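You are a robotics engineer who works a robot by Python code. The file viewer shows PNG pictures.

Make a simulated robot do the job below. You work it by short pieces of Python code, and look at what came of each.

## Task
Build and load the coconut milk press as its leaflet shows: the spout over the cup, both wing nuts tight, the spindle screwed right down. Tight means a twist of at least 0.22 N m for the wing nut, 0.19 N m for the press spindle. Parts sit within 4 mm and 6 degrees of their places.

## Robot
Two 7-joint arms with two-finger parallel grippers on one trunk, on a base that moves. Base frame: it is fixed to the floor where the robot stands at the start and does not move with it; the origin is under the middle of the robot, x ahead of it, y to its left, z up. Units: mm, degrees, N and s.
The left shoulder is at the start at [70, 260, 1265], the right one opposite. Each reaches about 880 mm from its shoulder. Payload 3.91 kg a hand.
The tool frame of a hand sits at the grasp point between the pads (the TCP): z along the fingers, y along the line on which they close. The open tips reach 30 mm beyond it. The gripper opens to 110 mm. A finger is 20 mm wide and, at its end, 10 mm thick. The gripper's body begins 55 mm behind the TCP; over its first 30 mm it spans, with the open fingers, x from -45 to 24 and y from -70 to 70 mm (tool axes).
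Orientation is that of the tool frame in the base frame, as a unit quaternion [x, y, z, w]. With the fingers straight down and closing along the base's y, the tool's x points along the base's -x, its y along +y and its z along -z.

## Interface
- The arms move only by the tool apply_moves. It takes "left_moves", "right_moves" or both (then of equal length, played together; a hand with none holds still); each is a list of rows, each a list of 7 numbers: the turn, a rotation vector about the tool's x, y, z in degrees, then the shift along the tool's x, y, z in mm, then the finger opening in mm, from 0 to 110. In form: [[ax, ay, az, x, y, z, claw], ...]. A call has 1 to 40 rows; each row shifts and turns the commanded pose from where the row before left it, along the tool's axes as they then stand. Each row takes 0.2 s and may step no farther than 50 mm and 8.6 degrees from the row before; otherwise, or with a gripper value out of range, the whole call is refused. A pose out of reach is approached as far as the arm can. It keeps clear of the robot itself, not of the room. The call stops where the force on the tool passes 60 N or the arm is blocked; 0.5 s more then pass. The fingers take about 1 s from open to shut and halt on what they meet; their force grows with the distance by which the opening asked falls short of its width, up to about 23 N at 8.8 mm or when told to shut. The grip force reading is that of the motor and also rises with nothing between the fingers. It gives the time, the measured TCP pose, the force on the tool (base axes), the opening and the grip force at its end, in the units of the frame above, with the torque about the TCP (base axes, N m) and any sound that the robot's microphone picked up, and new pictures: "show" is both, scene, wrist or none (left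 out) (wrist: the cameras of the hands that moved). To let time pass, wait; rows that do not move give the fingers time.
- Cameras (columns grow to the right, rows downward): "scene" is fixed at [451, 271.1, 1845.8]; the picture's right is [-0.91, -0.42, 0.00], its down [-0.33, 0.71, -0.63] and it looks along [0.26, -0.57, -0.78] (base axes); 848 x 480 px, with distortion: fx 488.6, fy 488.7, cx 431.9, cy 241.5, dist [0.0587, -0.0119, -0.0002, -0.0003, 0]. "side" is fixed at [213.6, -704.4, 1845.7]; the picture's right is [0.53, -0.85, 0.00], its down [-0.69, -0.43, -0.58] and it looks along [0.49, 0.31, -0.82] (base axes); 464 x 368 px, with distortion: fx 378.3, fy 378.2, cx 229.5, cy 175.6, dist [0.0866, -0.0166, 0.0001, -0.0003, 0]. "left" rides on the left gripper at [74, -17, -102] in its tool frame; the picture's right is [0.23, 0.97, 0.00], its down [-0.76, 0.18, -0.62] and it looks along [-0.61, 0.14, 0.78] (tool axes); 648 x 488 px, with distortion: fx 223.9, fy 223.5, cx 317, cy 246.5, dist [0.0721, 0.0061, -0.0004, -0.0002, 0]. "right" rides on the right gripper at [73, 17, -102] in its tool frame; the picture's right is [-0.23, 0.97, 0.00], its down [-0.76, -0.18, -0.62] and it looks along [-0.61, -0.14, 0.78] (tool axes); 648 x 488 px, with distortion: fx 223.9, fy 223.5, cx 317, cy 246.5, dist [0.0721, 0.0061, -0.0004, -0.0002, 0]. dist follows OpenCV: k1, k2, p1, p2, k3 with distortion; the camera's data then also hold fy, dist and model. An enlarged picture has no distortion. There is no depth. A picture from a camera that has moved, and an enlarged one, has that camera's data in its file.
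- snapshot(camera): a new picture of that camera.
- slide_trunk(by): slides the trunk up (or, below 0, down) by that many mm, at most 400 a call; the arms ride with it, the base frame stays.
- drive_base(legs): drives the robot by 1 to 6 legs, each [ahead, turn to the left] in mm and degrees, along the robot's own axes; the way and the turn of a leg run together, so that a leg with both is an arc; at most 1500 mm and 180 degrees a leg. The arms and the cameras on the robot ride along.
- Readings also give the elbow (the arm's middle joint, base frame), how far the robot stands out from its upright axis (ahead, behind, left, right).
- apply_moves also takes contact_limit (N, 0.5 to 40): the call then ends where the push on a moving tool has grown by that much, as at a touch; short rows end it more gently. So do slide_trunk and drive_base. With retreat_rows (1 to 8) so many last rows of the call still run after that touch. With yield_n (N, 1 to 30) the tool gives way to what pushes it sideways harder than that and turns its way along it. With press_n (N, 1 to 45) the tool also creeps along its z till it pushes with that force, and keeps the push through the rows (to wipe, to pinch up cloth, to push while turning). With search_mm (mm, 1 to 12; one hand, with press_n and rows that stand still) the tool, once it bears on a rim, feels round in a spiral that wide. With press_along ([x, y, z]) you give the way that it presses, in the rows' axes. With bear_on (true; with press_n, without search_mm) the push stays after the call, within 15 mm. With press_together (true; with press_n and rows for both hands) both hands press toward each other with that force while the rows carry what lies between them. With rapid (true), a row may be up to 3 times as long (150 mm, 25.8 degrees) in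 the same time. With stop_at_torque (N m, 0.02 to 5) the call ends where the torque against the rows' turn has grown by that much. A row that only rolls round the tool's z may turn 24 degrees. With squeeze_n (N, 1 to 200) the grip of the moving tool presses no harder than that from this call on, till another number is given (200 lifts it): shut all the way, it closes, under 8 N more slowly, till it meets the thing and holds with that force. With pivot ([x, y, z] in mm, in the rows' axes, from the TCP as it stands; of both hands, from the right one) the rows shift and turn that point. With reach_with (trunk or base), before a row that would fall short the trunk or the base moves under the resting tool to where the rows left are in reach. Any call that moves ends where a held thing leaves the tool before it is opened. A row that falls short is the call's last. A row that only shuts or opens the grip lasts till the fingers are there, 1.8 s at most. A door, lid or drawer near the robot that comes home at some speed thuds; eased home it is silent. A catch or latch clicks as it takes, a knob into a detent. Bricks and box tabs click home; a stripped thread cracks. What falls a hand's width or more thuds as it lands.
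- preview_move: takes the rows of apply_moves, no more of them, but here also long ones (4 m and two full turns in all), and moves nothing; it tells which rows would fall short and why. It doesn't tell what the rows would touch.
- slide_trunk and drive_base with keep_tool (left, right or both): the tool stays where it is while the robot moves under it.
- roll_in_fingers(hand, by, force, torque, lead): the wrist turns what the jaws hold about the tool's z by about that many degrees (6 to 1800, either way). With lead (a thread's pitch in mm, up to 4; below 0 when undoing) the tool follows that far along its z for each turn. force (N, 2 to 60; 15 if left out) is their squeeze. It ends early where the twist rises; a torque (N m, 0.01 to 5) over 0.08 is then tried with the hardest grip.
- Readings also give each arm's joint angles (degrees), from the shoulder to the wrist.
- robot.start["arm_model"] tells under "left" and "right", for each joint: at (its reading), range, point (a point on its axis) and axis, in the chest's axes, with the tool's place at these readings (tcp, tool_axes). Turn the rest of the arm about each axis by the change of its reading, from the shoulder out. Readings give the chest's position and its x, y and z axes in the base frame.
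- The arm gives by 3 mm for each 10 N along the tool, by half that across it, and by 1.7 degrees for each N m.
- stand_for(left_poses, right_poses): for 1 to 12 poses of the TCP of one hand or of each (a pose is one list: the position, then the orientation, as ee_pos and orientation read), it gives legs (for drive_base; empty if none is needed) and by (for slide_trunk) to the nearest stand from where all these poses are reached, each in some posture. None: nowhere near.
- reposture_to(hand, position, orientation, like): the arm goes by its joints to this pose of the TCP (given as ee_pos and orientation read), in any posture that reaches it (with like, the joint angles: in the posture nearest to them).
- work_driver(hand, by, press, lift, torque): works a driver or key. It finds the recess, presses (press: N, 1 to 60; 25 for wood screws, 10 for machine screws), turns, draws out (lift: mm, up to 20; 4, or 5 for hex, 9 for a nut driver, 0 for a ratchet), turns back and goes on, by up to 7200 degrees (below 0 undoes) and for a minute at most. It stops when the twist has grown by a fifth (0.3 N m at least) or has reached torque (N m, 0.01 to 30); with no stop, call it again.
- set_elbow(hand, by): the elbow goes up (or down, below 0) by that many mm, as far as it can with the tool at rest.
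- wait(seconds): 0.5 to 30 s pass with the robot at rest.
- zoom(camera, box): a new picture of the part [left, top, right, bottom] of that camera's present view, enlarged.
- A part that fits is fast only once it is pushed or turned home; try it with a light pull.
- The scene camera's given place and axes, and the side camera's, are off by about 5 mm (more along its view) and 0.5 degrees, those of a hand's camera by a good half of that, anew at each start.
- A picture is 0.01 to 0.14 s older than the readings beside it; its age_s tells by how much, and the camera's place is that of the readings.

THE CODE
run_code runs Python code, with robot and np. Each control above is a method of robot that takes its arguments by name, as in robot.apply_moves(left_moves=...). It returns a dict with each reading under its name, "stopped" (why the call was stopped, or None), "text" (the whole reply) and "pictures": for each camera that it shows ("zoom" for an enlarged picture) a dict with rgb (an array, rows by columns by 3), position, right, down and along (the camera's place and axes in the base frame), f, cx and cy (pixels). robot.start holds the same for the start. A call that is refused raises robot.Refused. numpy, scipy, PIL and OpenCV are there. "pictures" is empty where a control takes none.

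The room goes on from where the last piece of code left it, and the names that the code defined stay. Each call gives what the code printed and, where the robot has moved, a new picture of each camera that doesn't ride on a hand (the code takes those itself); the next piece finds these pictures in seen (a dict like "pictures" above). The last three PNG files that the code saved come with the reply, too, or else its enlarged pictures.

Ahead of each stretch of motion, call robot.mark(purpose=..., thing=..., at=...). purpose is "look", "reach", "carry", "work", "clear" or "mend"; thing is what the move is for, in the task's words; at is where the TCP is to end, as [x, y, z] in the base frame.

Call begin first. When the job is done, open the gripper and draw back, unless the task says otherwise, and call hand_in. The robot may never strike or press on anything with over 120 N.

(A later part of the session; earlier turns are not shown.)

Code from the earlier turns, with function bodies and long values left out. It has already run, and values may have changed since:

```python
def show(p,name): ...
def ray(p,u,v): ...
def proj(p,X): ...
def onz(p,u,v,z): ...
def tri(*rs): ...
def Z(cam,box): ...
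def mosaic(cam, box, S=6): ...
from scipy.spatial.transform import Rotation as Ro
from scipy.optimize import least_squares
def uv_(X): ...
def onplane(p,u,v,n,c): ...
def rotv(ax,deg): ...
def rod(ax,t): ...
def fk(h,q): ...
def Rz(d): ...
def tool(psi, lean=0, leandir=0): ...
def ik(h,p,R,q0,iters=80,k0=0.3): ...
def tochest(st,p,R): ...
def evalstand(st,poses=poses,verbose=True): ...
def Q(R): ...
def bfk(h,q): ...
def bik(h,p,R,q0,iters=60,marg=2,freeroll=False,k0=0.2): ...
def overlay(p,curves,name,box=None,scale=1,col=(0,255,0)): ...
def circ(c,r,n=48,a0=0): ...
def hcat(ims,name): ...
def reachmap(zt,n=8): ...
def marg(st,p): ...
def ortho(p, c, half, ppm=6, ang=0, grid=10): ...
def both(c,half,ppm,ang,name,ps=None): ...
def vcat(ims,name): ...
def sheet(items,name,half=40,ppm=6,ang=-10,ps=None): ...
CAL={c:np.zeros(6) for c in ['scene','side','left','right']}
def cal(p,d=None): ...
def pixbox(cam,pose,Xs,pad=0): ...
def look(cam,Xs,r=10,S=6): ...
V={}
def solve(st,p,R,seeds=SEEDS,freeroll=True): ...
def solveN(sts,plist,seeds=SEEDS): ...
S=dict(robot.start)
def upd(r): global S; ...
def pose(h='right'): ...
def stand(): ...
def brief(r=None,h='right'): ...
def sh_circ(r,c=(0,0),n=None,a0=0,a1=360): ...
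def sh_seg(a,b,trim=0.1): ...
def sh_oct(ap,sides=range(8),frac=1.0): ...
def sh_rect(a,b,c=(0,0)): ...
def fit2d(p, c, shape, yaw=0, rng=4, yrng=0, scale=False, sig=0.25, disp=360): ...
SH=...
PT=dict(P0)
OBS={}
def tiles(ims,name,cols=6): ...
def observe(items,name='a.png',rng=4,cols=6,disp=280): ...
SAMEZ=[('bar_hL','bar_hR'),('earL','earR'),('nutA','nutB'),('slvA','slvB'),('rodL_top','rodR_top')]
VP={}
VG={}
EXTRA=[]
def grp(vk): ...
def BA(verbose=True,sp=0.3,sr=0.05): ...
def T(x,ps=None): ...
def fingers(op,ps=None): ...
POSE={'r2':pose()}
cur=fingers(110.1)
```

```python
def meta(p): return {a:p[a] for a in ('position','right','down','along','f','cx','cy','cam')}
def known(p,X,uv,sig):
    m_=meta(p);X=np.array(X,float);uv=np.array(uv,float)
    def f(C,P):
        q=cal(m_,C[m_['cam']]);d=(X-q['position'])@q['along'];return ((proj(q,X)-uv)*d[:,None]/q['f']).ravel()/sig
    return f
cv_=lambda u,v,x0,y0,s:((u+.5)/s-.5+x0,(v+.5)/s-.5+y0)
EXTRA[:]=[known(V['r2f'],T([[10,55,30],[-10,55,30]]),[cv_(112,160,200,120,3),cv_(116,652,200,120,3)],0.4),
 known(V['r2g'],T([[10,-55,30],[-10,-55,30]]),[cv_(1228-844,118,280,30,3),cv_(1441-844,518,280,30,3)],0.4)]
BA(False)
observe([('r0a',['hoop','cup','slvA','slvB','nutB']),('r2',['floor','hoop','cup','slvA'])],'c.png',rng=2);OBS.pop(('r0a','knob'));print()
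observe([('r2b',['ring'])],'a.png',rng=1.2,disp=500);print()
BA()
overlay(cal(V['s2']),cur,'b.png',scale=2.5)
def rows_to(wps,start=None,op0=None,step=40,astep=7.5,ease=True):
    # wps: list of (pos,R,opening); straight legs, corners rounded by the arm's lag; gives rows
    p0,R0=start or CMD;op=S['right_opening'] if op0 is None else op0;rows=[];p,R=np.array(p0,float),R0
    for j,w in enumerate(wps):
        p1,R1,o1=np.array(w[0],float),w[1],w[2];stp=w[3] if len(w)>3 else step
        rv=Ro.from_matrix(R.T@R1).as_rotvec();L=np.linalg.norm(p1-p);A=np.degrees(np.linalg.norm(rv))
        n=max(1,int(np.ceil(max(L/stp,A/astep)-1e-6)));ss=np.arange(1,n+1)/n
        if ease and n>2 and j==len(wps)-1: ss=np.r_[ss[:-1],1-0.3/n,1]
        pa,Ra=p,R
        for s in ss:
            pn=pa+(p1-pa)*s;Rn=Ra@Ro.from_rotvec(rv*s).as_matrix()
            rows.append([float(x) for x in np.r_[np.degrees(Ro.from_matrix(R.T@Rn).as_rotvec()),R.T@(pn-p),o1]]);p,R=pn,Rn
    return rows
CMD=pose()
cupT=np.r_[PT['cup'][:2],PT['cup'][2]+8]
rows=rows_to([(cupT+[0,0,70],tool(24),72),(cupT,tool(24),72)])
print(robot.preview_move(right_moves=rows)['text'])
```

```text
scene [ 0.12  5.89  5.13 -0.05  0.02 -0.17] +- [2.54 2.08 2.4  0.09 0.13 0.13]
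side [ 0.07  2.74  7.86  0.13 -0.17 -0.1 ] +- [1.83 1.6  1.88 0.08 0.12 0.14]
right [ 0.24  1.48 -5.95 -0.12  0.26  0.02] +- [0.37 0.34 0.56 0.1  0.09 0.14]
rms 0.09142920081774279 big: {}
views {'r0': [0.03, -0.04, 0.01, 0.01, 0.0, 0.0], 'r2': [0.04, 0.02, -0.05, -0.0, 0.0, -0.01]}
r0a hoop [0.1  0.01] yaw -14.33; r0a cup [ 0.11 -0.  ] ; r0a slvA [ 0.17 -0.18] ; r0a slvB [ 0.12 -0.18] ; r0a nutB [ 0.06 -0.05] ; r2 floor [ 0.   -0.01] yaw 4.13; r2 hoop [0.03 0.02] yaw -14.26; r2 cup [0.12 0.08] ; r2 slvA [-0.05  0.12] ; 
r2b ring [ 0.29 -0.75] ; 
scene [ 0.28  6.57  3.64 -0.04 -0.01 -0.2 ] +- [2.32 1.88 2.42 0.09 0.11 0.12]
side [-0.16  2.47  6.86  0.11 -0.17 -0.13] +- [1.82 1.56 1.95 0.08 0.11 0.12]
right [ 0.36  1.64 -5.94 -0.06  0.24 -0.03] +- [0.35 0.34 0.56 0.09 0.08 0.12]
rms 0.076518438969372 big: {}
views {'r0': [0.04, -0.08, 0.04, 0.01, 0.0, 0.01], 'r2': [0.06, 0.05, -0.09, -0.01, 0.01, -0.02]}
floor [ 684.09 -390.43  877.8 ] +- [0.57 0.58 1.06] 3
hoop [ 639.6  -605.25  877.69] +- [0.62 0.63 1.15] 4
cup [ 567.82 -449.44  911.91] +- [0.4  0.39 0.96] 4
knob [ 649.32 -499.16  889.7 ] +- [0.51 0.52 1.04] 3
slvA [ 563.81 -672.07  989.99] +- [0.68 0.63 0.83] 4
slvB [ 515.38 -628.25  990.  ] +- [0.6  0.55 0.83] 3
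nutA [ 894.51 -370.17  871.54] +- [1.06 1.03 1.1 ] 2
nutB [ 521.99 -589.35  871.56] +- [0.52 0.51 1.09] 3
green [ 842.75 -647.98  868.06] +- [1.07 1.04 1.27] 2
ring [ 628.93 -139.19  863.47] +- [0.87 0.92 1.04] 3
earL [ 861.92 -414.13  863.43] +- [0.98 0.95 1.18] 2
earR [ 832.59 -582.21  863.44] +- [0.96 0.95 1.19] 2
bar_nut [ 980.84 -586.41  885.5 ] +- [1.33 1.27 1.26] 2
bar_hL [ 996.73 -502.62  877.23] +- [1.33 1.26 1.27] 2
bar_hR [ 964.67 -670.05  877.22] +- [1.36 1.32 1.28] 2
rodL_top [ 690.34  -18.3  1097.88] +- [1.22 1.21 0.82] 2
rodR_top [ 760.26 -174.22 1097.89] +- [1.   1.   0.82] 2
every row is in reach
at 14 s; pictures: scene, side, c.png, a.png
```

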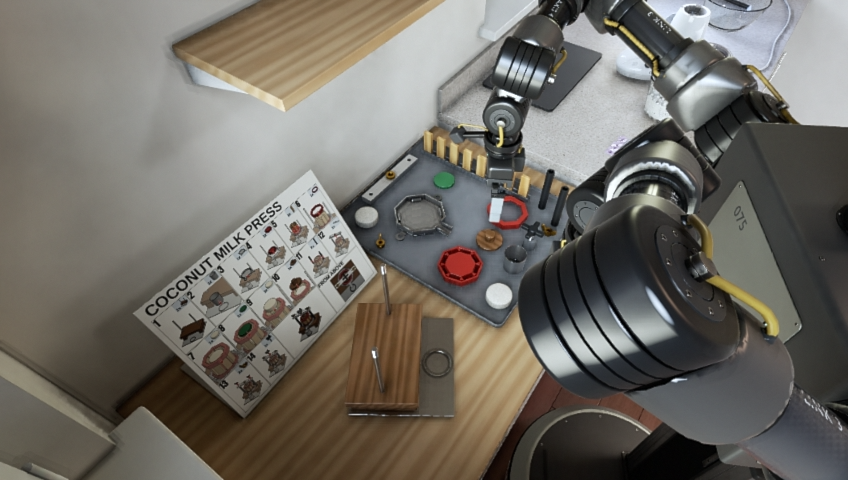

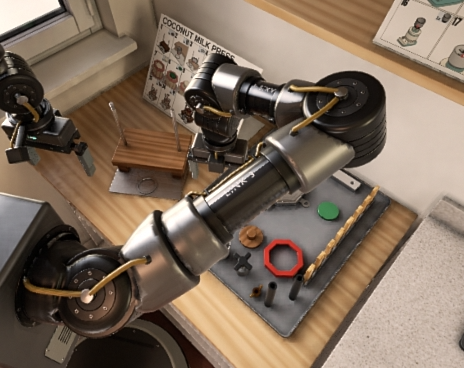

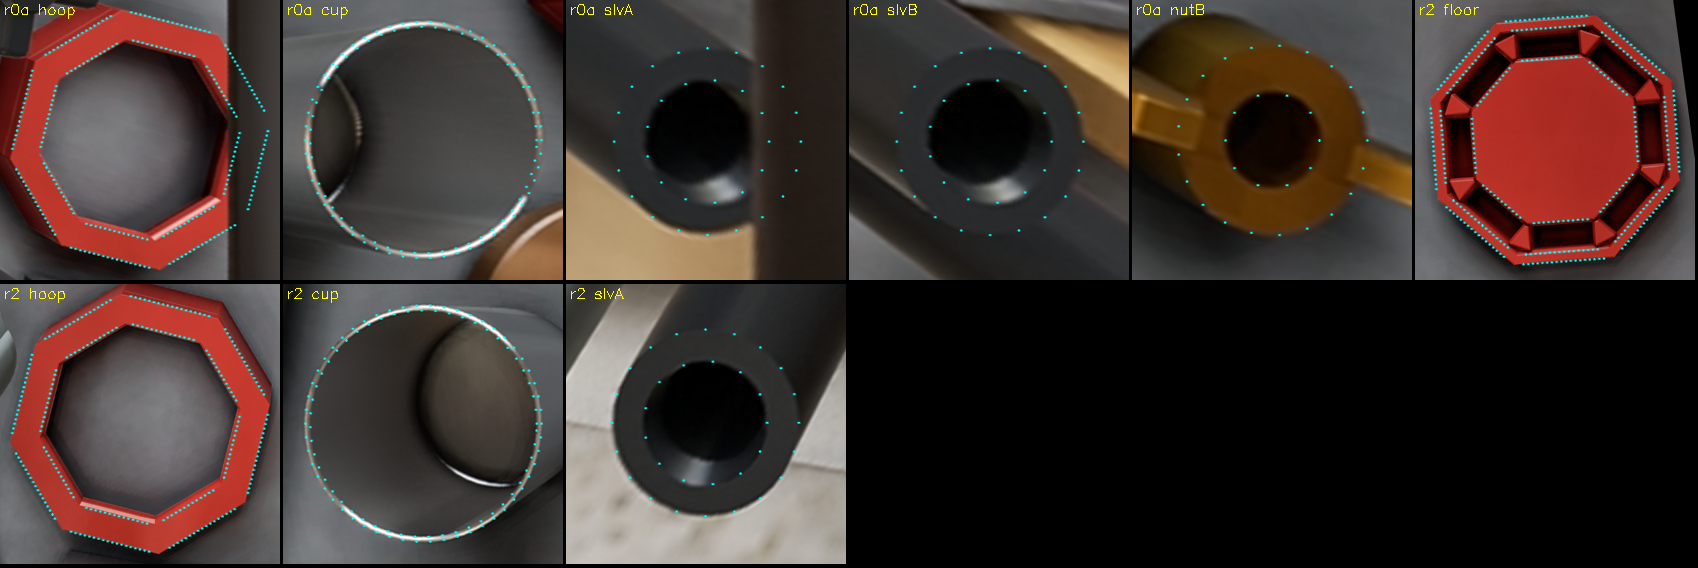

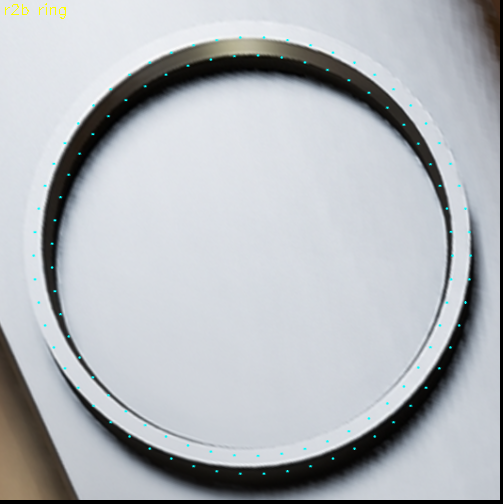

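```python
SH['ring']=(np.vstack([sh_circ(29.7),sh_circ(27.4)]),0,0)
OBS.pop(('r2b','ring'))
def mv(wps,step=40,pre=False,quiet=False,astep=7.5,ease=True,**kw):
    rows=rows_to(wps,start=pose(),step=step,astep=astep,ease=ease)
    pv=robot.preview_move(right_moves=rows)['text']
    if 'every row is in reach' not in pv: 
        print('PREVIEW:',pv)
        if not kw.pop('force',False): raise RuntimeError('not in reach')
    kw.pop('force',None)
    if pre: print(len(rows),'rows ok');return
    upd(robot.apply_moves(right_moves=rows,**kw))
    p,R=pose()
    if not quiet: brief();print('    err',p-np.array(wps[-1][0]),'rot',np.degrees(Ro.from_matrix(R@wps[-1][1].T).as_rotvec()))
def vc(vk):
    p=V[vk];return cal(p,CAL[p['cam']]+(VP.get(grp(vk),0) if p['cam']=='right' else 0))
robot.mark(purpose='reach',thing='cup',at=cupT.tolist())
mv([(cupT+[0,0,60],tool(24),72)])
POSE['r3']=pose()
V['r3']=look('right',[PT['cup'],PT['knob']],35);V['r3b']=look('right',[PT['hoop']],55)
observe([('r3',['cup','knob'])],'a.png',rng=2,disp=400)
show(Z('right',[0,0,648,488]),'b.png')
```

```text
t 16.1 stopped: None | pos [ 567.4 -449.5  980.7] psi 23.90 zaxis [-0.0039, -0.0008, -1.0] | F [0.5 0.8 0.4] M [ 0.   -0.02  0.02] | open 71.7 grip 0.0 | q [  95.   50. -125.  132.  -64.  -18.  -18.] trunk 1346.6
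    right joints allow a turn about the tool's z of: [190.0, -150.0]
    err [-0.42 -0.06  0.79] rot [-0.05  0.22 -0.1 ]
r3 cup [-0.32  0.69] ; r3 knob [ 1.07 -0.01] ;
at 16 s; pictures: scene, side, a.png, b.png
```

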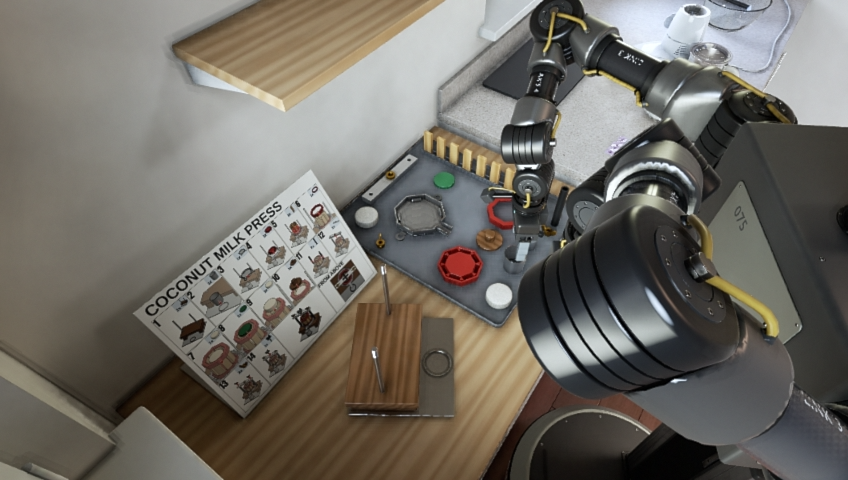

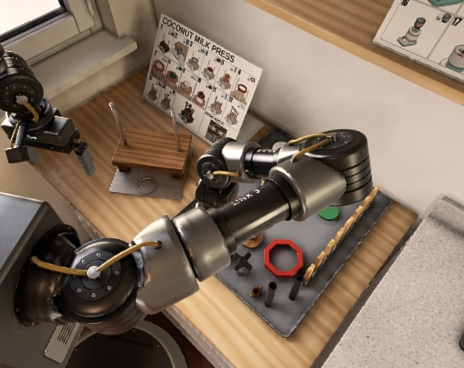

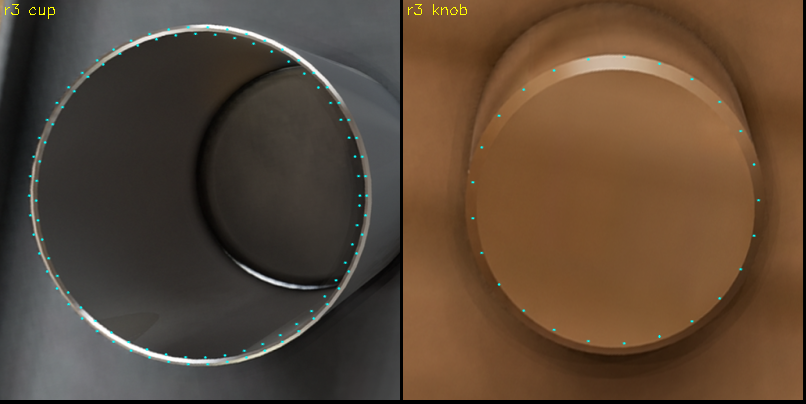

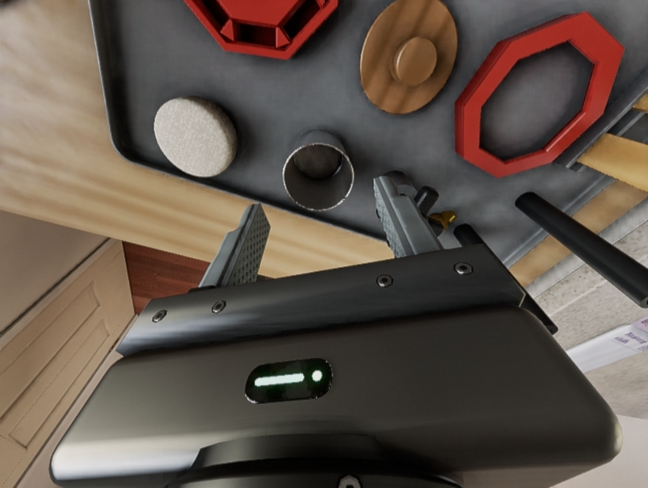

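```python
SH['cup']=(np.vstack([sh_circ(27.2),sh_circ(26.3)]),0,0);SH['knob']=(np.vstack([sh_circ(12.2)]),0,0)
for k in list(OBS):
    if k[1]=='knob': OBS.pop(k)
observe([('r3',['cup','knob']),('r3b',['hoop']),('r2',['knob']),('s0',['knob','ring']),('d0',['knob','ring']),('r2b',['ring'])],'a.png',rng=2,cols=5,disp=300);print()
BA(False);print(PT['cup'],PT['ring'])
cupT=np.r_[PT['cup'][:2],PT['cup'][2]+8]
mv([(cupT,tool(24),72)],step=30)
def grip(op=0,**kw):
    upd(robot.apply_moves(right_moves=[[0,0,0,0,0,0,op]],**kw));brief()
grip(0,squeeze_n=14)
POSE['cupgrip']=pose()
```

```text
r3 cup [0.44 0.73] ; r3 knob [ 1.11 -0.78] ; r3b hoop [ 0.51 -1.24] yaw -14.38; r2 knob [-0.07 -0.7 ] ; s0 knob [-0.15  0.43] ; s0 ring [ 0.53 -1.04] ; d0 knob [0.6  0.11] ; d0 ring [-0.59 -1.19] ; r2b ring [-0.48  1.42] ; 
scene [ 0.25  3.42  6.78 -0.1   0.03 -0.06] +- [2.35 1.97 2.16 0.09 0.12 0.12]
side [ 0.06  4.01  9.27  0.24 -0.15  0.02] +- [1.84 1.61 1.76 0.08 0.12 0.12]
right [ 0.04  1.18 -5.64 -0.23  0.31  0.12] +- [0.35 0.32 0.55 0.08 0.08 0.12]
rms 0.21088745219013286 big: {('s0', 'knob'): [-0.1, -0.8]}
views {'r0': [0.04, 0.06, 0.06, -0.01, -0.01, 0.0], 'r2': [-0.19, -0.16, -0.31, 0.03, -0.0, 0.04], 'r3': [0.18, 0.27, 0.38, -0.04, 0.01, -0.03]}
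[ 568.27 -449.38  913.98] [ 629.6  -141.57  866.73]
t 17.1 stopped: None | pos [ 567.  -448.9  921.4] psi 23.90 zaxis [0.0024, -0.0015, -1.0] | F [ 0.5 -0.7  0.1] M [ 0.01 -0.01 -0.02] | open 71.7 grip 0.0 | q [  85.   49. -125.  125.  -58.  -24.  -25.] trunk 1346.6
    right joints allow a turn about the tool's z of: [190.0, -140.0]
    err [-1.27  0.48 -0.58] rot [-0.09 -0.14 -0.1 ]
t 18.5 stopped: None | pos [ 566.9 -449.7  921.5] psi 23.90 zaxis [0.002, 0.0004, -1.0] | F [0.9 0.1 1. ] M [ 0.04  0.01 -0.01] | open 52.7 grip 13.8 | q [  85.   49. -125.  125.  -58.  -24.  -25.] trunk 1346.6
    left_mean force: [0.11, 0.22, -0.01] / right_mean force: [0.11, -0.04, 0.19] / right joints allow a turn about the tool's z of: [190.0, -140.0]
at 19 s; pictures: scene, side, a.png
```

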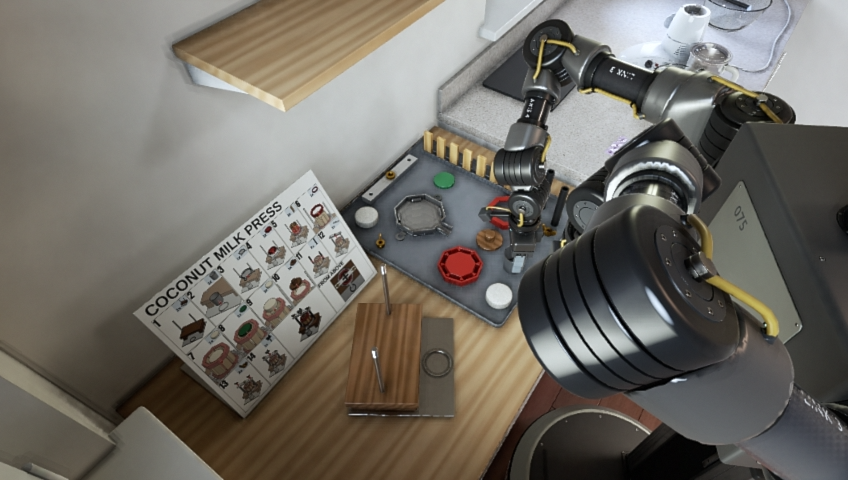

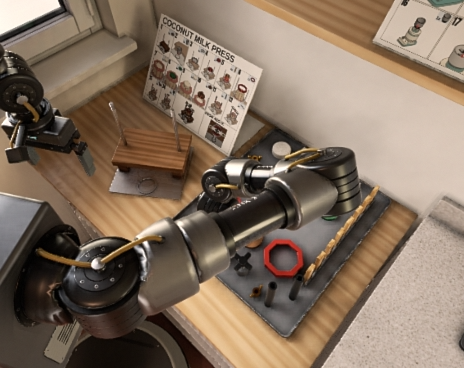

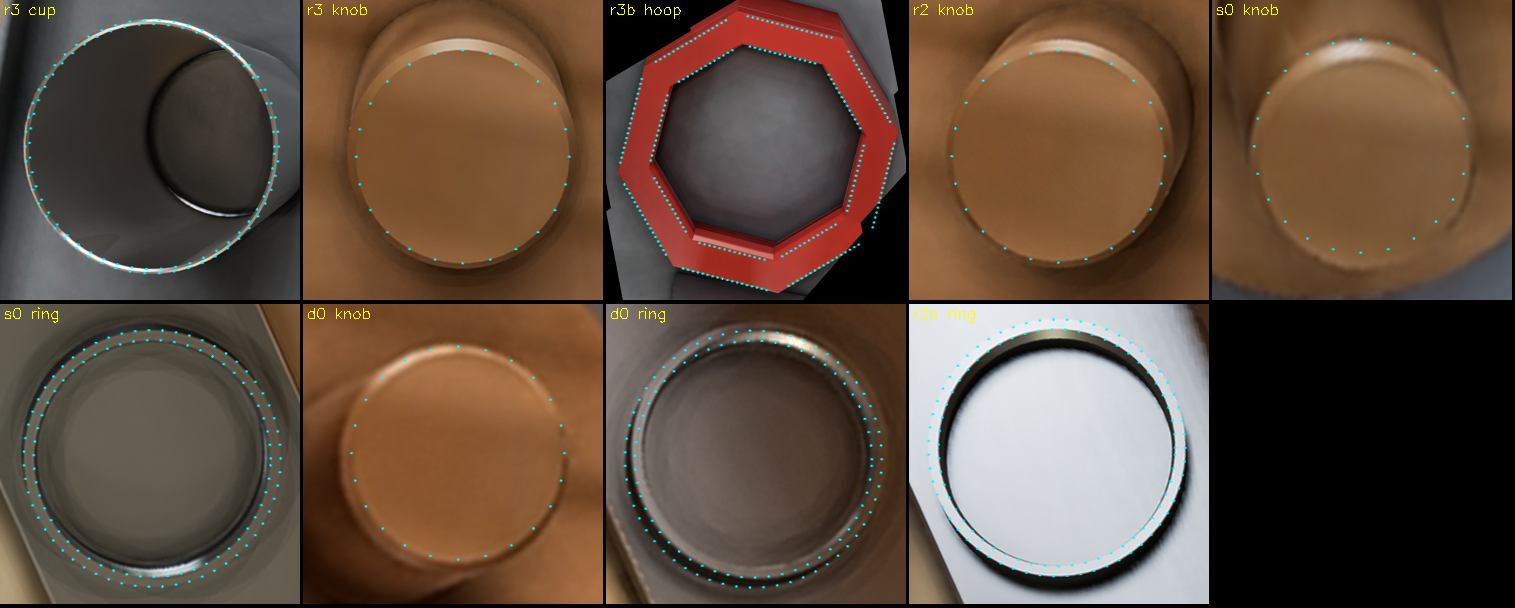

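```python
for k in list(OBS):
    if k[1] in('knob','ring'): OBS.pop(k)
BA(False,sp=0.4,sr=0.08)
RL,RR_=PT['rodL_top'],PT['rodR_top'];CT=(RL+RR_)/2;ea=(RR_-RL)/np.linalg.norm(RR_-RL);es=np.array([ea[1],-ea[0],0]);print(RL,RR_,CT,np.degrees(np.arctan2(-es[1],-es[0])),CT+105*es,PT['cup'])
ringT=np.array([629.2,-139.5,921.5])
robot.mark(purpose='carry',thing='cup',at=ringT.tolist())
p,R=pose()
mv([(p+[0,4,48],tool(24),0),(np.array([600,-215,975]),tool(24),0),(ringT+[0,0,45],tool(24),0)])
POSE['r4']=pose()
V['r4']=look('right',[np.r_[ringT[:2],863],T([0,0,8])],36)
overlay(cal(V['r4']),[circ([629.2,-139.5,864],29.7),circ([629.2,-139.5,864],27.4),circ(T([0,0,8.5]),27.2)],'a.png',scale=1.6)
show(Z('right',[0,0,648,488]),'b.png')
```

```text
scene [-0.68  7.16  6.33  0.02  0.05 -0.19] +- [2.65 2.17 2.35 0.09 0.13 0.14]
side [ 0.39  2.08  8.46  0.12 -0.21 -0.13] +- [1.93 1.68 1.87 0.09 0.12 0.15]
right [ 0.41  1.33 -5.71 -0.17  0.24 -0.06] +- [0.43 0.36 0.55 0.1  0.11 0.14]
rms 0.09360755146443857 big: {}
views {'r0': [0.17, -0.02, 0.12, 0.0, 0.03, 0.02], 'r2': [-0.09, 0.04, -0.5, 0.02, 0.01, 0.02], 'r3': [0.22, 0.14, 0.47, -0.04, -0.0, -0.06]}
[ 690.35  -18.93 1098.6 ] [ 760.06 -174.5  1098.61] [ 725.21  -96.72 1098.6 ] 24.134799636538844 [ 629.38 -139.65 1098.6 ] [ 568.1  -449.16  913.08]
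t 21.4 stopped: None | pos [ 630.4 -139.3  965.9] psi 24.24 zaxis [0.0004, -0.002, -1.0] | F [-0.7  0.   0. ] M [ 0.02  0.01 -0.04] | open 52.7 grip 13.4 | q [  90.    4. -114.   86.  -66.    1.  -13.] trunk 1343.9
    right joints allow a turn about the tool's z of: [190.0, -170.0]
    err [ 1.2  0.2 -0.6] rot [-0.11 -0.02  0.24]
at 21 s; pictures: scene, side, a.png, b.png
```

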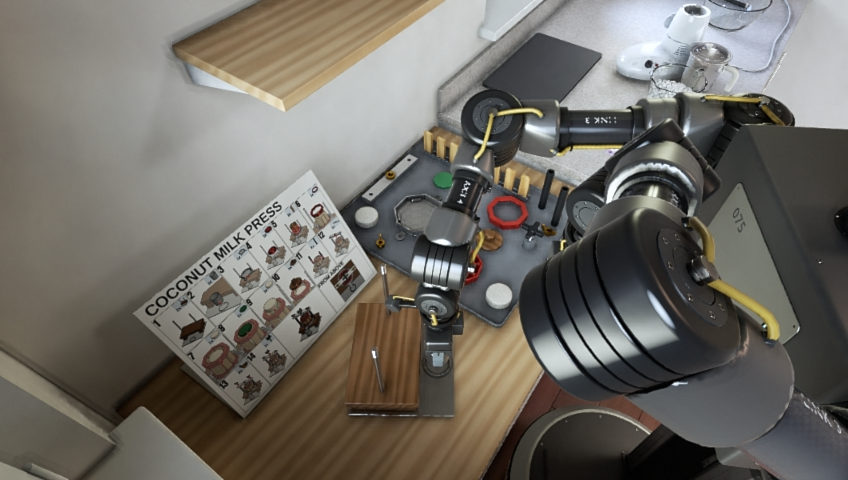

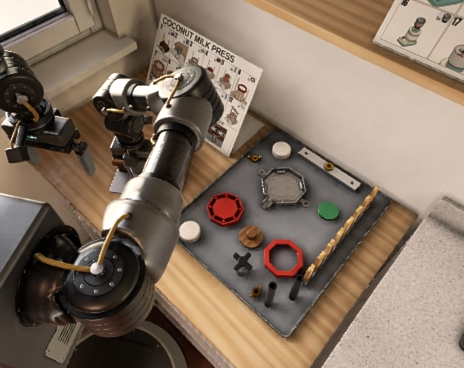

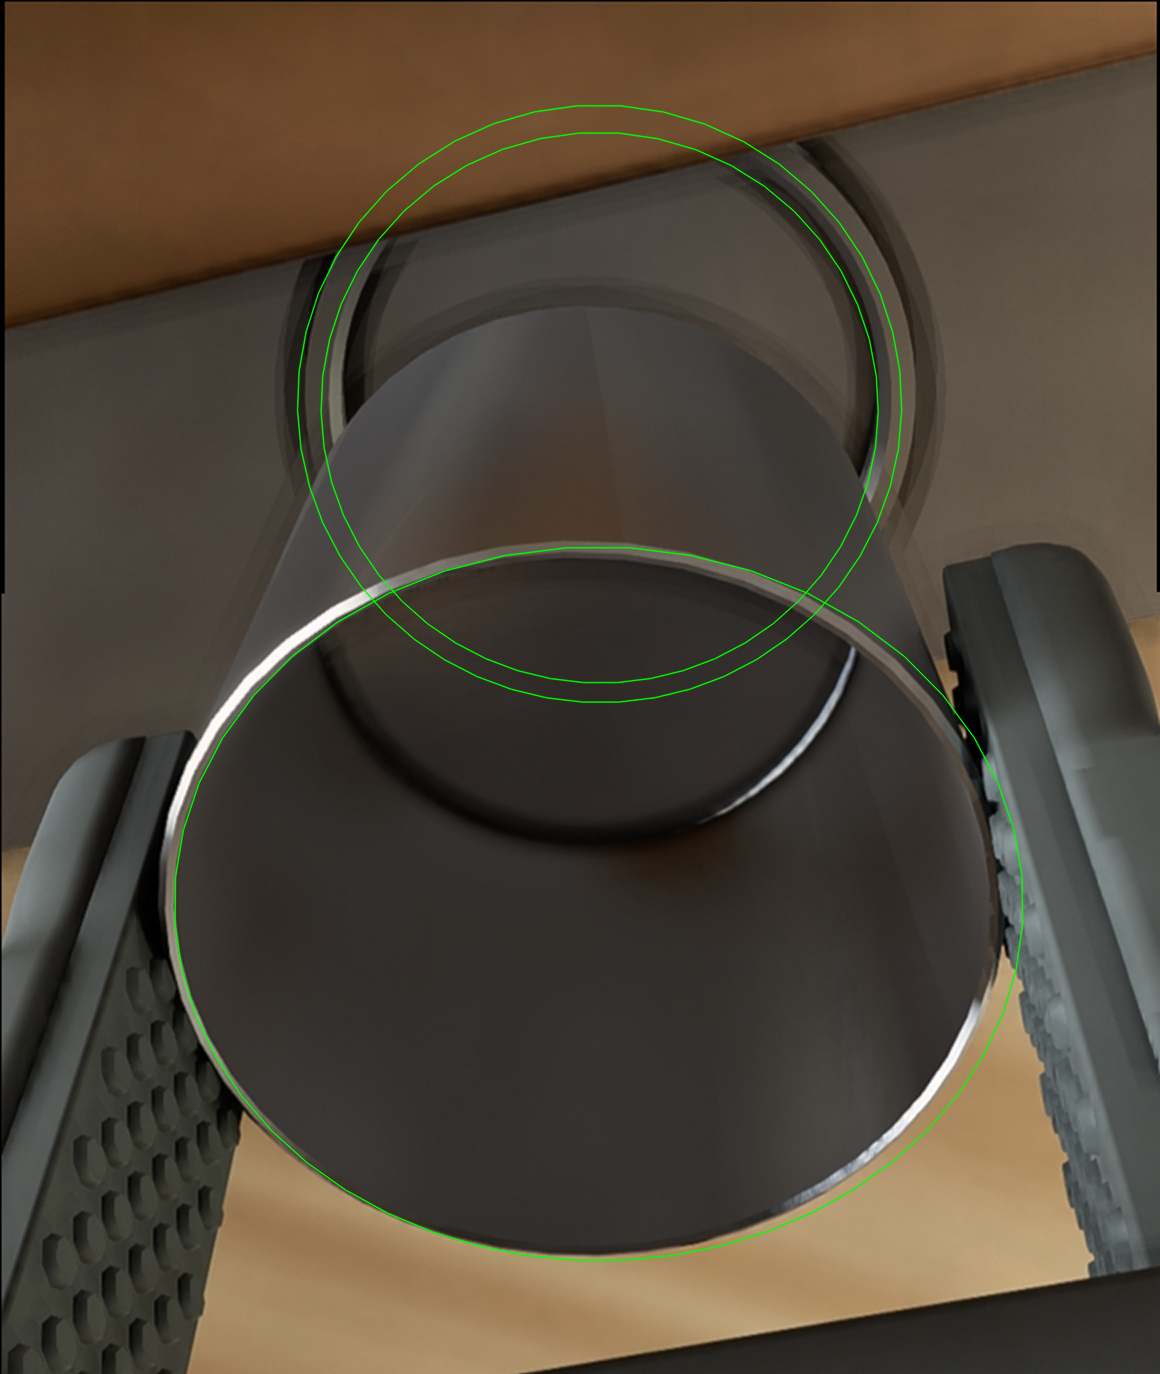

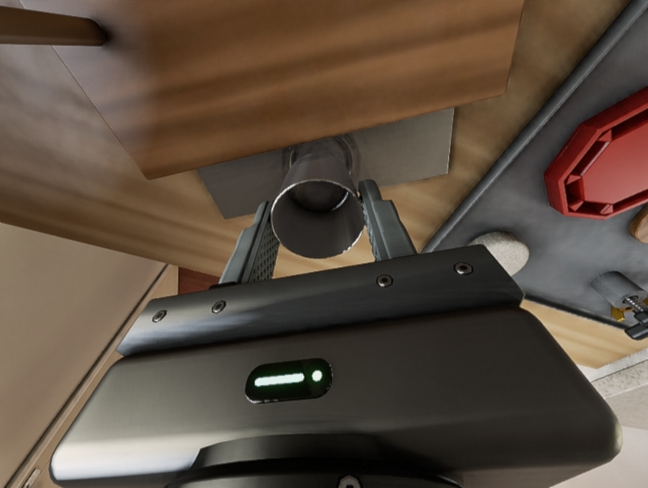

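```python
p4=cal(V['r4'])
def inT(X,ps=None):
    p_,R_=ps or pose();return (np.asarray(X,float)-p_)@R_
X,_,sc,_,o1=fit2d(p4,T([0,0,8.5]),SH['cup'][0],rng=2,scale=True,disp=600);print('cup in tool',inT(X),sc)
shr=np.vstack([sh_circ(r,a0=a,a1=b,n=40) for r in (29.7,27.4) for a,b in ((75,125),(-85,-30))])
Xr,_,sc,_,o2=fit2d(p4,[629.2,-139.5,864.5],shr,rng=3,disp=600);print('ring',Xr,sc,inT(Xr))
hcat([o1,o2],'a.png')
cur=fingers(52.7)
hcat([overlay(p4,cur,None,box=[0,420,200,620],scale=4),overlay(p4,cur,None,box=[530,300,730,500],scale=4)],'b.png')
```

```text
cup in tool [ 0.76 -0.89  8.5 ] 0.9945362064463528
ring [ 630.91 -140.19  864.5 ] 1.0 [  0.14   0.82 101.4 ]
at 21 s; pictures: a.png, b.png
```

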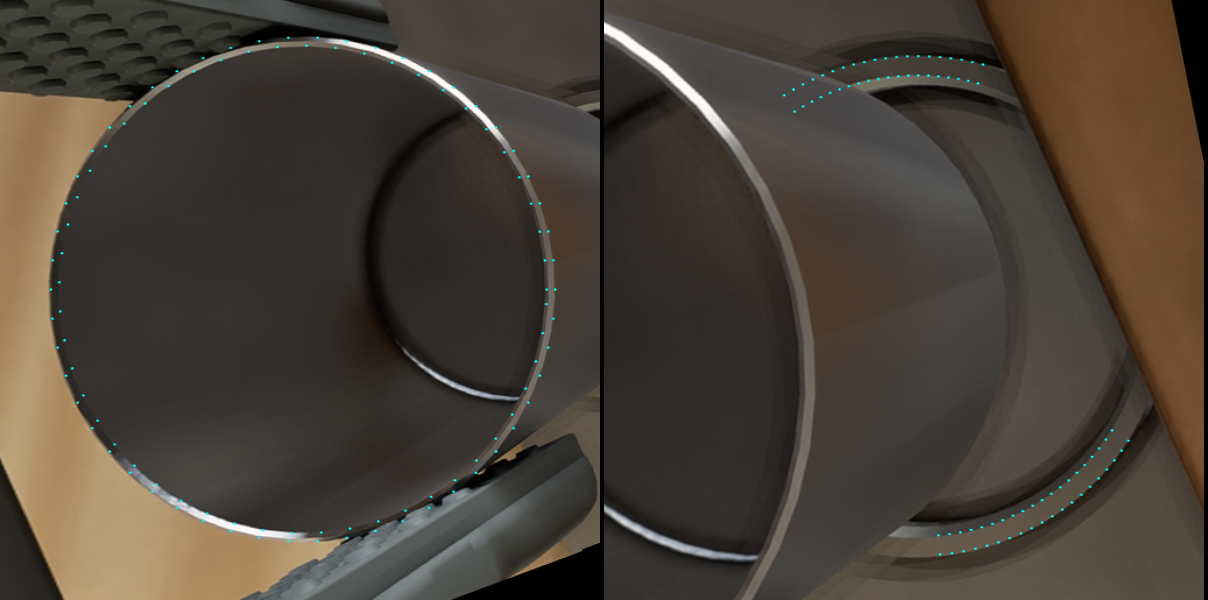

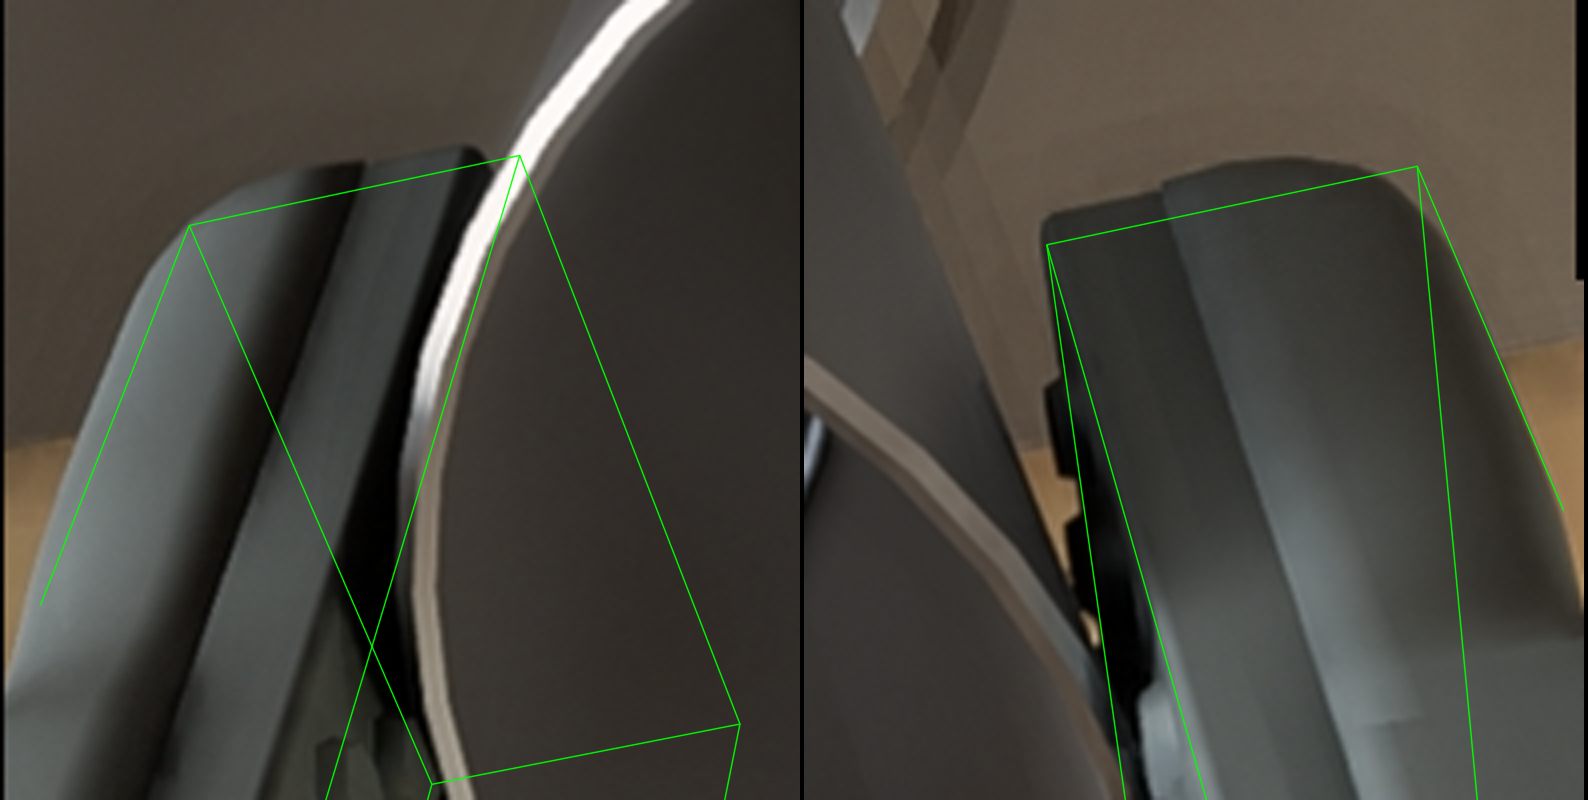

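```python
def knownT(p,X,ps,axes,sig,val=None):
    # the point seen at X (present calibration) has these tool coordinates
    m_=meta(p);uv=proj(cal(p),np.array(X));t0=inT(X,ps);val=np.array(val,float)
    def f(C,P):
        q=cal(m_,C[m_['cam']]);o,d=ray(q,*uv);o=inT(o,ps);d=d@ps[1];x=o+d*(t0[2]-o[2])/d[2];return (x[axes]-val)/sig
    return f
EXTRA.append(knownT(V['r4'],X,POSE['r4'],[0,1],np.array([0.6,0.15]),[1.15,0]))
p,R=pose();tg=p+R@np.array([-0.6,1.7,0]);
mv([(np.r_[tg[:2],930],tool(24),0)],step=20)
mv([(np.r_[tg[:2],918],tool(24),0)],step=3,contact_limit=3,ease=False)
V['r5']=look('right',T([0,0,30]),40);show(V['r5'],'a.png')
```

```text
t 22.2 stopped: None | pos [ 631.1 -140.6  929.3] psi 23.90 zaxis [-0.002, -0.0004, -1.0] | F [ 0.5 -0.1 -0.2] M [ 0.   -0.02 -0.03] | open 52.7 grip 13.5 | q [  86.    3. -117.   82.  -63.   -0.  -16.] trunk 1347.9
    right joints allow a turn about the tool's z of: [190.0, -170.0]
    err [ 0.55  0.5  -0.7 ] rot [-0.02  0.11 -0.1 ]
t 23.6 stopped: stopped in row 4 (right hand): the force on the tool changed by as much as was asked; the commanded pose now lies on the row's line, as far along as the tool got | pos [ 629.9 -139.9  923.1] psi 23.90 zaxis [-0.002, -0.0004, -1.0] | F [-0.5 -0.9  1.2] M [ 0.03  0.   -0.02] | open 52.7 grip 13.5 | q [  85.    3. -117.   81.  -62.   -1.  -16.] trunk 1347.8
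    right joints allow a turn about the tool's z of: [200.0, -170.0] / stopped in row 4 (right hand): the force on the tool changed by as much as was asked; the commanded pose now lies on the row's line, as far along as the tool got
    err [-0.65  1.2   5.1 ] rot [-0.02  0.11 -0.1 ]
at 24 s; pictures: scene, side, a.png
```

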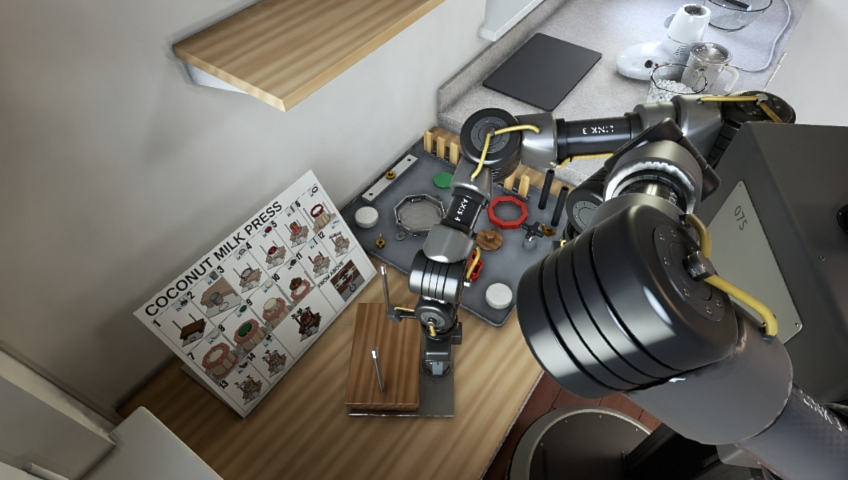

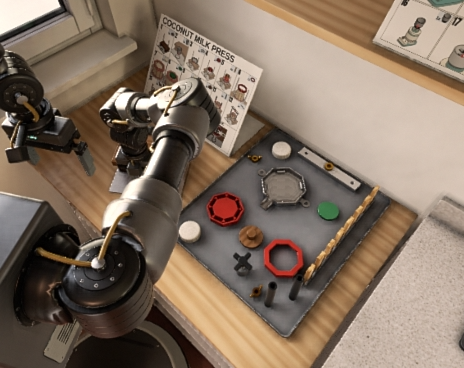

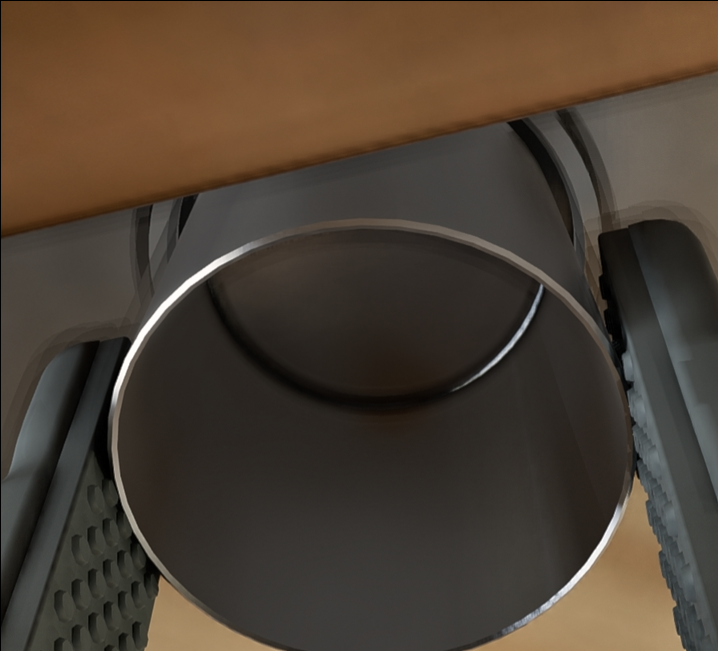

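```python
CMD=(np.r_[tg[:2],923.0],tool(24))
def blend(target,a=0.45,ar=0.3):
    p,R=pose();return (target[0]+a*(p-target[0]),Ro.from_rotvec(ar*Ro.from_matrix(R@target[1].T).as_rotvec()).as_matrix()@target[1])
def brief(r=None,h='right'):
    r=r or S;R=Ro.from_quat(r[h+'_orientation']).as_matrix()
    print('t',r['time'],'| pos',np.array(r[h+'_ee_pos']),'psi %.1f'%np.degrees(np.arctan2(R[1,0],R[0,0])),'z',np.round(R[:2,2],3).tolist(),'| F',np.array(r[h+'_contact_force']),'M',np.array(r[h+'_moment']),'| open',r[h+'_opening'],'grip',r[h+'_finger_force'],'| q',np.round(r[h+'_joint angles']).astype(int).tolist(),'trunk',r['chest position'][2])
    known_=set(robot.start.keys())
    ex=[l for l in r['text'].split('\n') if l.split(':')[0] not in known_ and 'joints allow' not in l and not l.startswith('left_mean')]
    ex=[l.replace('the force on the tool changed by as much as was asked; the commanded pose now lies on the row\'s line, as far along as the tool got','TOUCH') for l in ex]
    if ex: print('   ',' / '.join(ex))
def mv(wps,step=40,pre=False,quiet=False,astep=7.5,ease=True,force=False,**kw):
    global CMD
    rows=rows_to(wps,start=CMD,step=step,astep=astep,ease=ease)
    pv=robot.preview_move(right_moves=rows)['text']
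    if 'every row is in reach' not in pv: 
        print('PREVIEW:',pv)
        if not force and not pre: raise RuntimeError('not in reach')
    if pre: print(len(rows),'rows');return
    upd(robot.apply_moves(right_moves=rows,**kw))
    p,R=pose();tg=(np.array(wps[-1][0],float),wps[-1][1])
    if not quiet: brief();print('    err',p-tg[0],'rot',np.degrees(Ro.from_matrix(R@tg[1].T).as_rotvec()))
    if S['stopped'] or 'press_n' in kw or 'yield_n' in kw or np.linalg.norm(p-tg[0])>3:
        if 'contact_limit' in kw and np.linalg.norm((p-tg[0])[:2])<2.5: CMD=blend((np.r_[tg[0][:2],p[2]],tg[1]))
        else: CMD=(p,R)
    else: CMD=blend(tg)
def grip(op=0,**kw):
    global CMD
    upd(robot.apply_moves(right_moves=[[0,0,0,0,0,0,op]],**kw));brief();CMD=blend(CMD,0.25,0.2)
up=np.array([0,0,1.])
PC=(PT['earL']+PT['earR'])/2;d=PT['earL']-PT['earR'];panpsi=np.degrees(np.arctan2(d[1],d[0]));pb=np.array([d[1],-d[0],0])/np.linalg.norm(d)
panT=np.r_[(PC+62.5*pb)[:2],896.5];print(PC,panpsi,panT)
w=[(CMD[0]+48*up,tool(24),68),(np.array([640,-260,1000.]),tool(24),50),(panT+55*up,tool(panpsi),30)]
mv(w,pre=True)
robot.mark(purpose='clear',thing='cup',at=(CMD[0]+48*up).tolist())
grip(68)
```

```text
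[ 846.51 -497.76  865.16] 80.09911400786989 [ 908.08 -508.51  896.5 ]
17 rows
t 24.2 | pos [ 630.2 -140.   922.8] psi 23.9 z [-0.002, -0.0] | F [0.4 0.3 0.8] M [0.01 0.   0.01] | open 68.0 grip 0.0 | q [85, 3, -117, 81, -62, -1, -16] trunk 1347.9
    right_mean force: [-0.57, -0.01, 0.03]
at 24 s; pictures: scene, side
```

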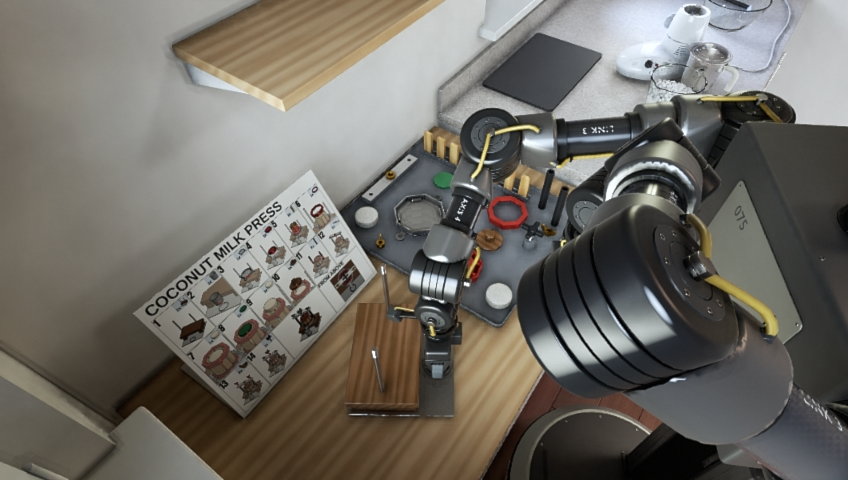

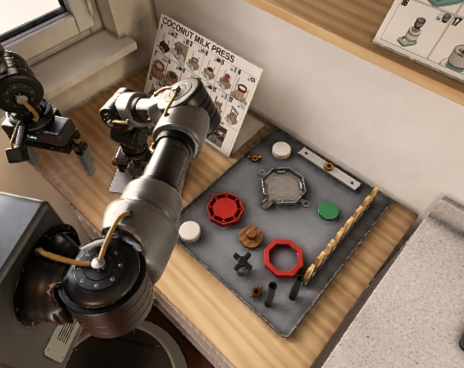

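```python
def route(wps,start=None):
    p,R=start or CMD;rows=[]
    for w_ in wps:
        p1,R1=np.array(w_[0],float),w_[1];rows.append([float(x) for x in np.r_[np.degrees(Ro.from_matrix(R.T@R1).as_rotvec()),R.T@(p1-p),50]]);p,R=p1,R1
    print(robot.preview_move(right_moves=rows)['text'])
panP=np.r_[(CT-62.5*es)[:2],0]
route(w+[(panT,tool(panpsi)),(panT+60*up,tool(panpsi)),(np.array([800,-350,1150]),tool(100)),(panP+1150*up,tool(114)),(panP+958*up,tool(114))])
pz2={'pan':(panT,tool(80)),'panH':(panT+60*up,tool(80)),'panHi':(panP+1150*up,tool(114)),'panP':(panP+958*up,tool(114)),'floor':([684,-390,900],tool(0)),'flHi':([725,-97,1140],tool(114)),'st1':([624,-684,960],tool(0)),'st1h':([624,-684,1000],tool(0))}
sts=[(128.4,-254.1,hd,z) for hd in (18.6,22,24,26,28,32) for z in (1310,1346)]
print(list(pz2))
for s_,row in zip(sts,solveN(sts,list(pz2.values()))): print(s_[2:],np.round(row))
```

```text
right hand would fall short: row 4, 7, 8 (row 4: joint 3 at its end (1 is at the shoulder); short by 37.0 mm and 0.0 degrees; another posture of the arm reaches the last pose; with reach_with the robot looks for a place from which the rows are in reach)
['pan', 'panH', 'panHi', 'panP', 'floor', 'flHi', 'st1', 'st1h']
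(18.6, 1310) [ -4.   7. -11. -20.  17.  16.  11.   0.]
(18.6, 1346) [-19.   1.  -6. -29.  19.  16.  18.  10.]
(22, 1310) [11. 16.  3.  3. 17. 15.  0.  0.]
(22, 1346) [ 1. 16.  7. -5. 19. 16.  0.  0.]
(24, 1310) [20. 14.  9. 13. 17. 15.  0.  0.]
(24, 1346) [ 9. 19. 13.  6. 19. 16.  0.  0.]
(26, 1310) [20. 13. 14. 16. 17. 15.  0.  0.]
(26, 1346) [18. 17. 14. 16. 19. 16.  0.  0.]
(28, 1310) [19. 13. 13. 15. 17. 15.  0.  0.]
(28, 1346) [23. 16. 13. 17. 19. 15.  0.  0.]
(32, 1310) [18. 13. 12. 15. 17. 15.  0.  0.]
(32, 1346) [22. 16. 13. 16. 20. 15.  0.  0.]
at 24 s; pictures: scene, side
```

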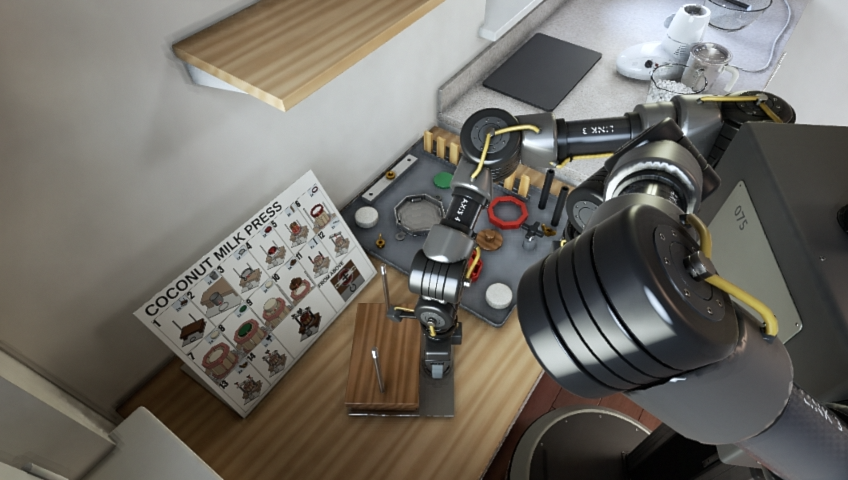

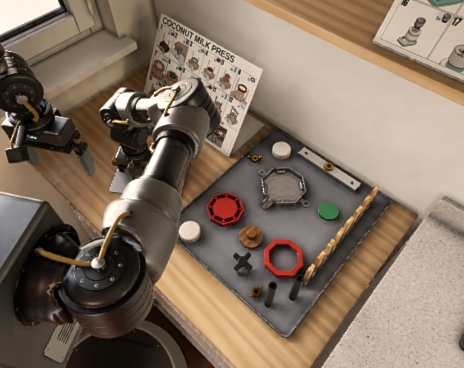

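```python
robot.mark(purpose='reach',thing='drip pan',at=panT.tolist())
mv([(CMD[0]+48*up,tool(24),68),(np.array([640,-260,1000.]),tool(24),50),(panT+70*up-12*pb,tool(panpsi),30)])
def drive(legs,**kw):
    global CMD
    upd(robot.drive_base(legs=legs,**kw));brief();CMD=pose();print('base',S['robot x, y, heading'],uv_(np.r_[S['robot x, y, heading'][:2],0]))
drive([[15,10]],keep_tool='right')
POSE['r6']=pose()
V['r6']=look('right',[PC,PT['earL'],PT['earR']],70)
show(V['r6'],'a.png');show(Z('right',[0,0,648,488]),'b.png')
```

```text
t 27.8 | pos [ 895.4 -507.9  968. ] psi 80.0 z [0.0, 0.006] | F [ 0.2 -0.4 -0.1] M [ 0.02  0.01 -0.02] | open 30.3 grip 0.0 | q [86, 27, -133, 32, -58, 35, -134] trunk 1351.1
    err [-0.86 -1.45  1.5 ] rot [ 0.32 -0.03 -0.08]
t 30.5 | pos [ 895.2 -507.7  967.1] psi 80.0 z [-0.001, 0.002] | F [0.1 0.9 0.1] M [ 0.   -0.01 -0.01] | open 30.3 grip 0.2 | q [91, 52, -125, 59, -60, 18, -130] trunk 1350.8
base [135.9, -245.8, 28.8] [ 176.9  -218.16    0.  ]
at 30 s; pictures: scene, side, a.png, b.png
```

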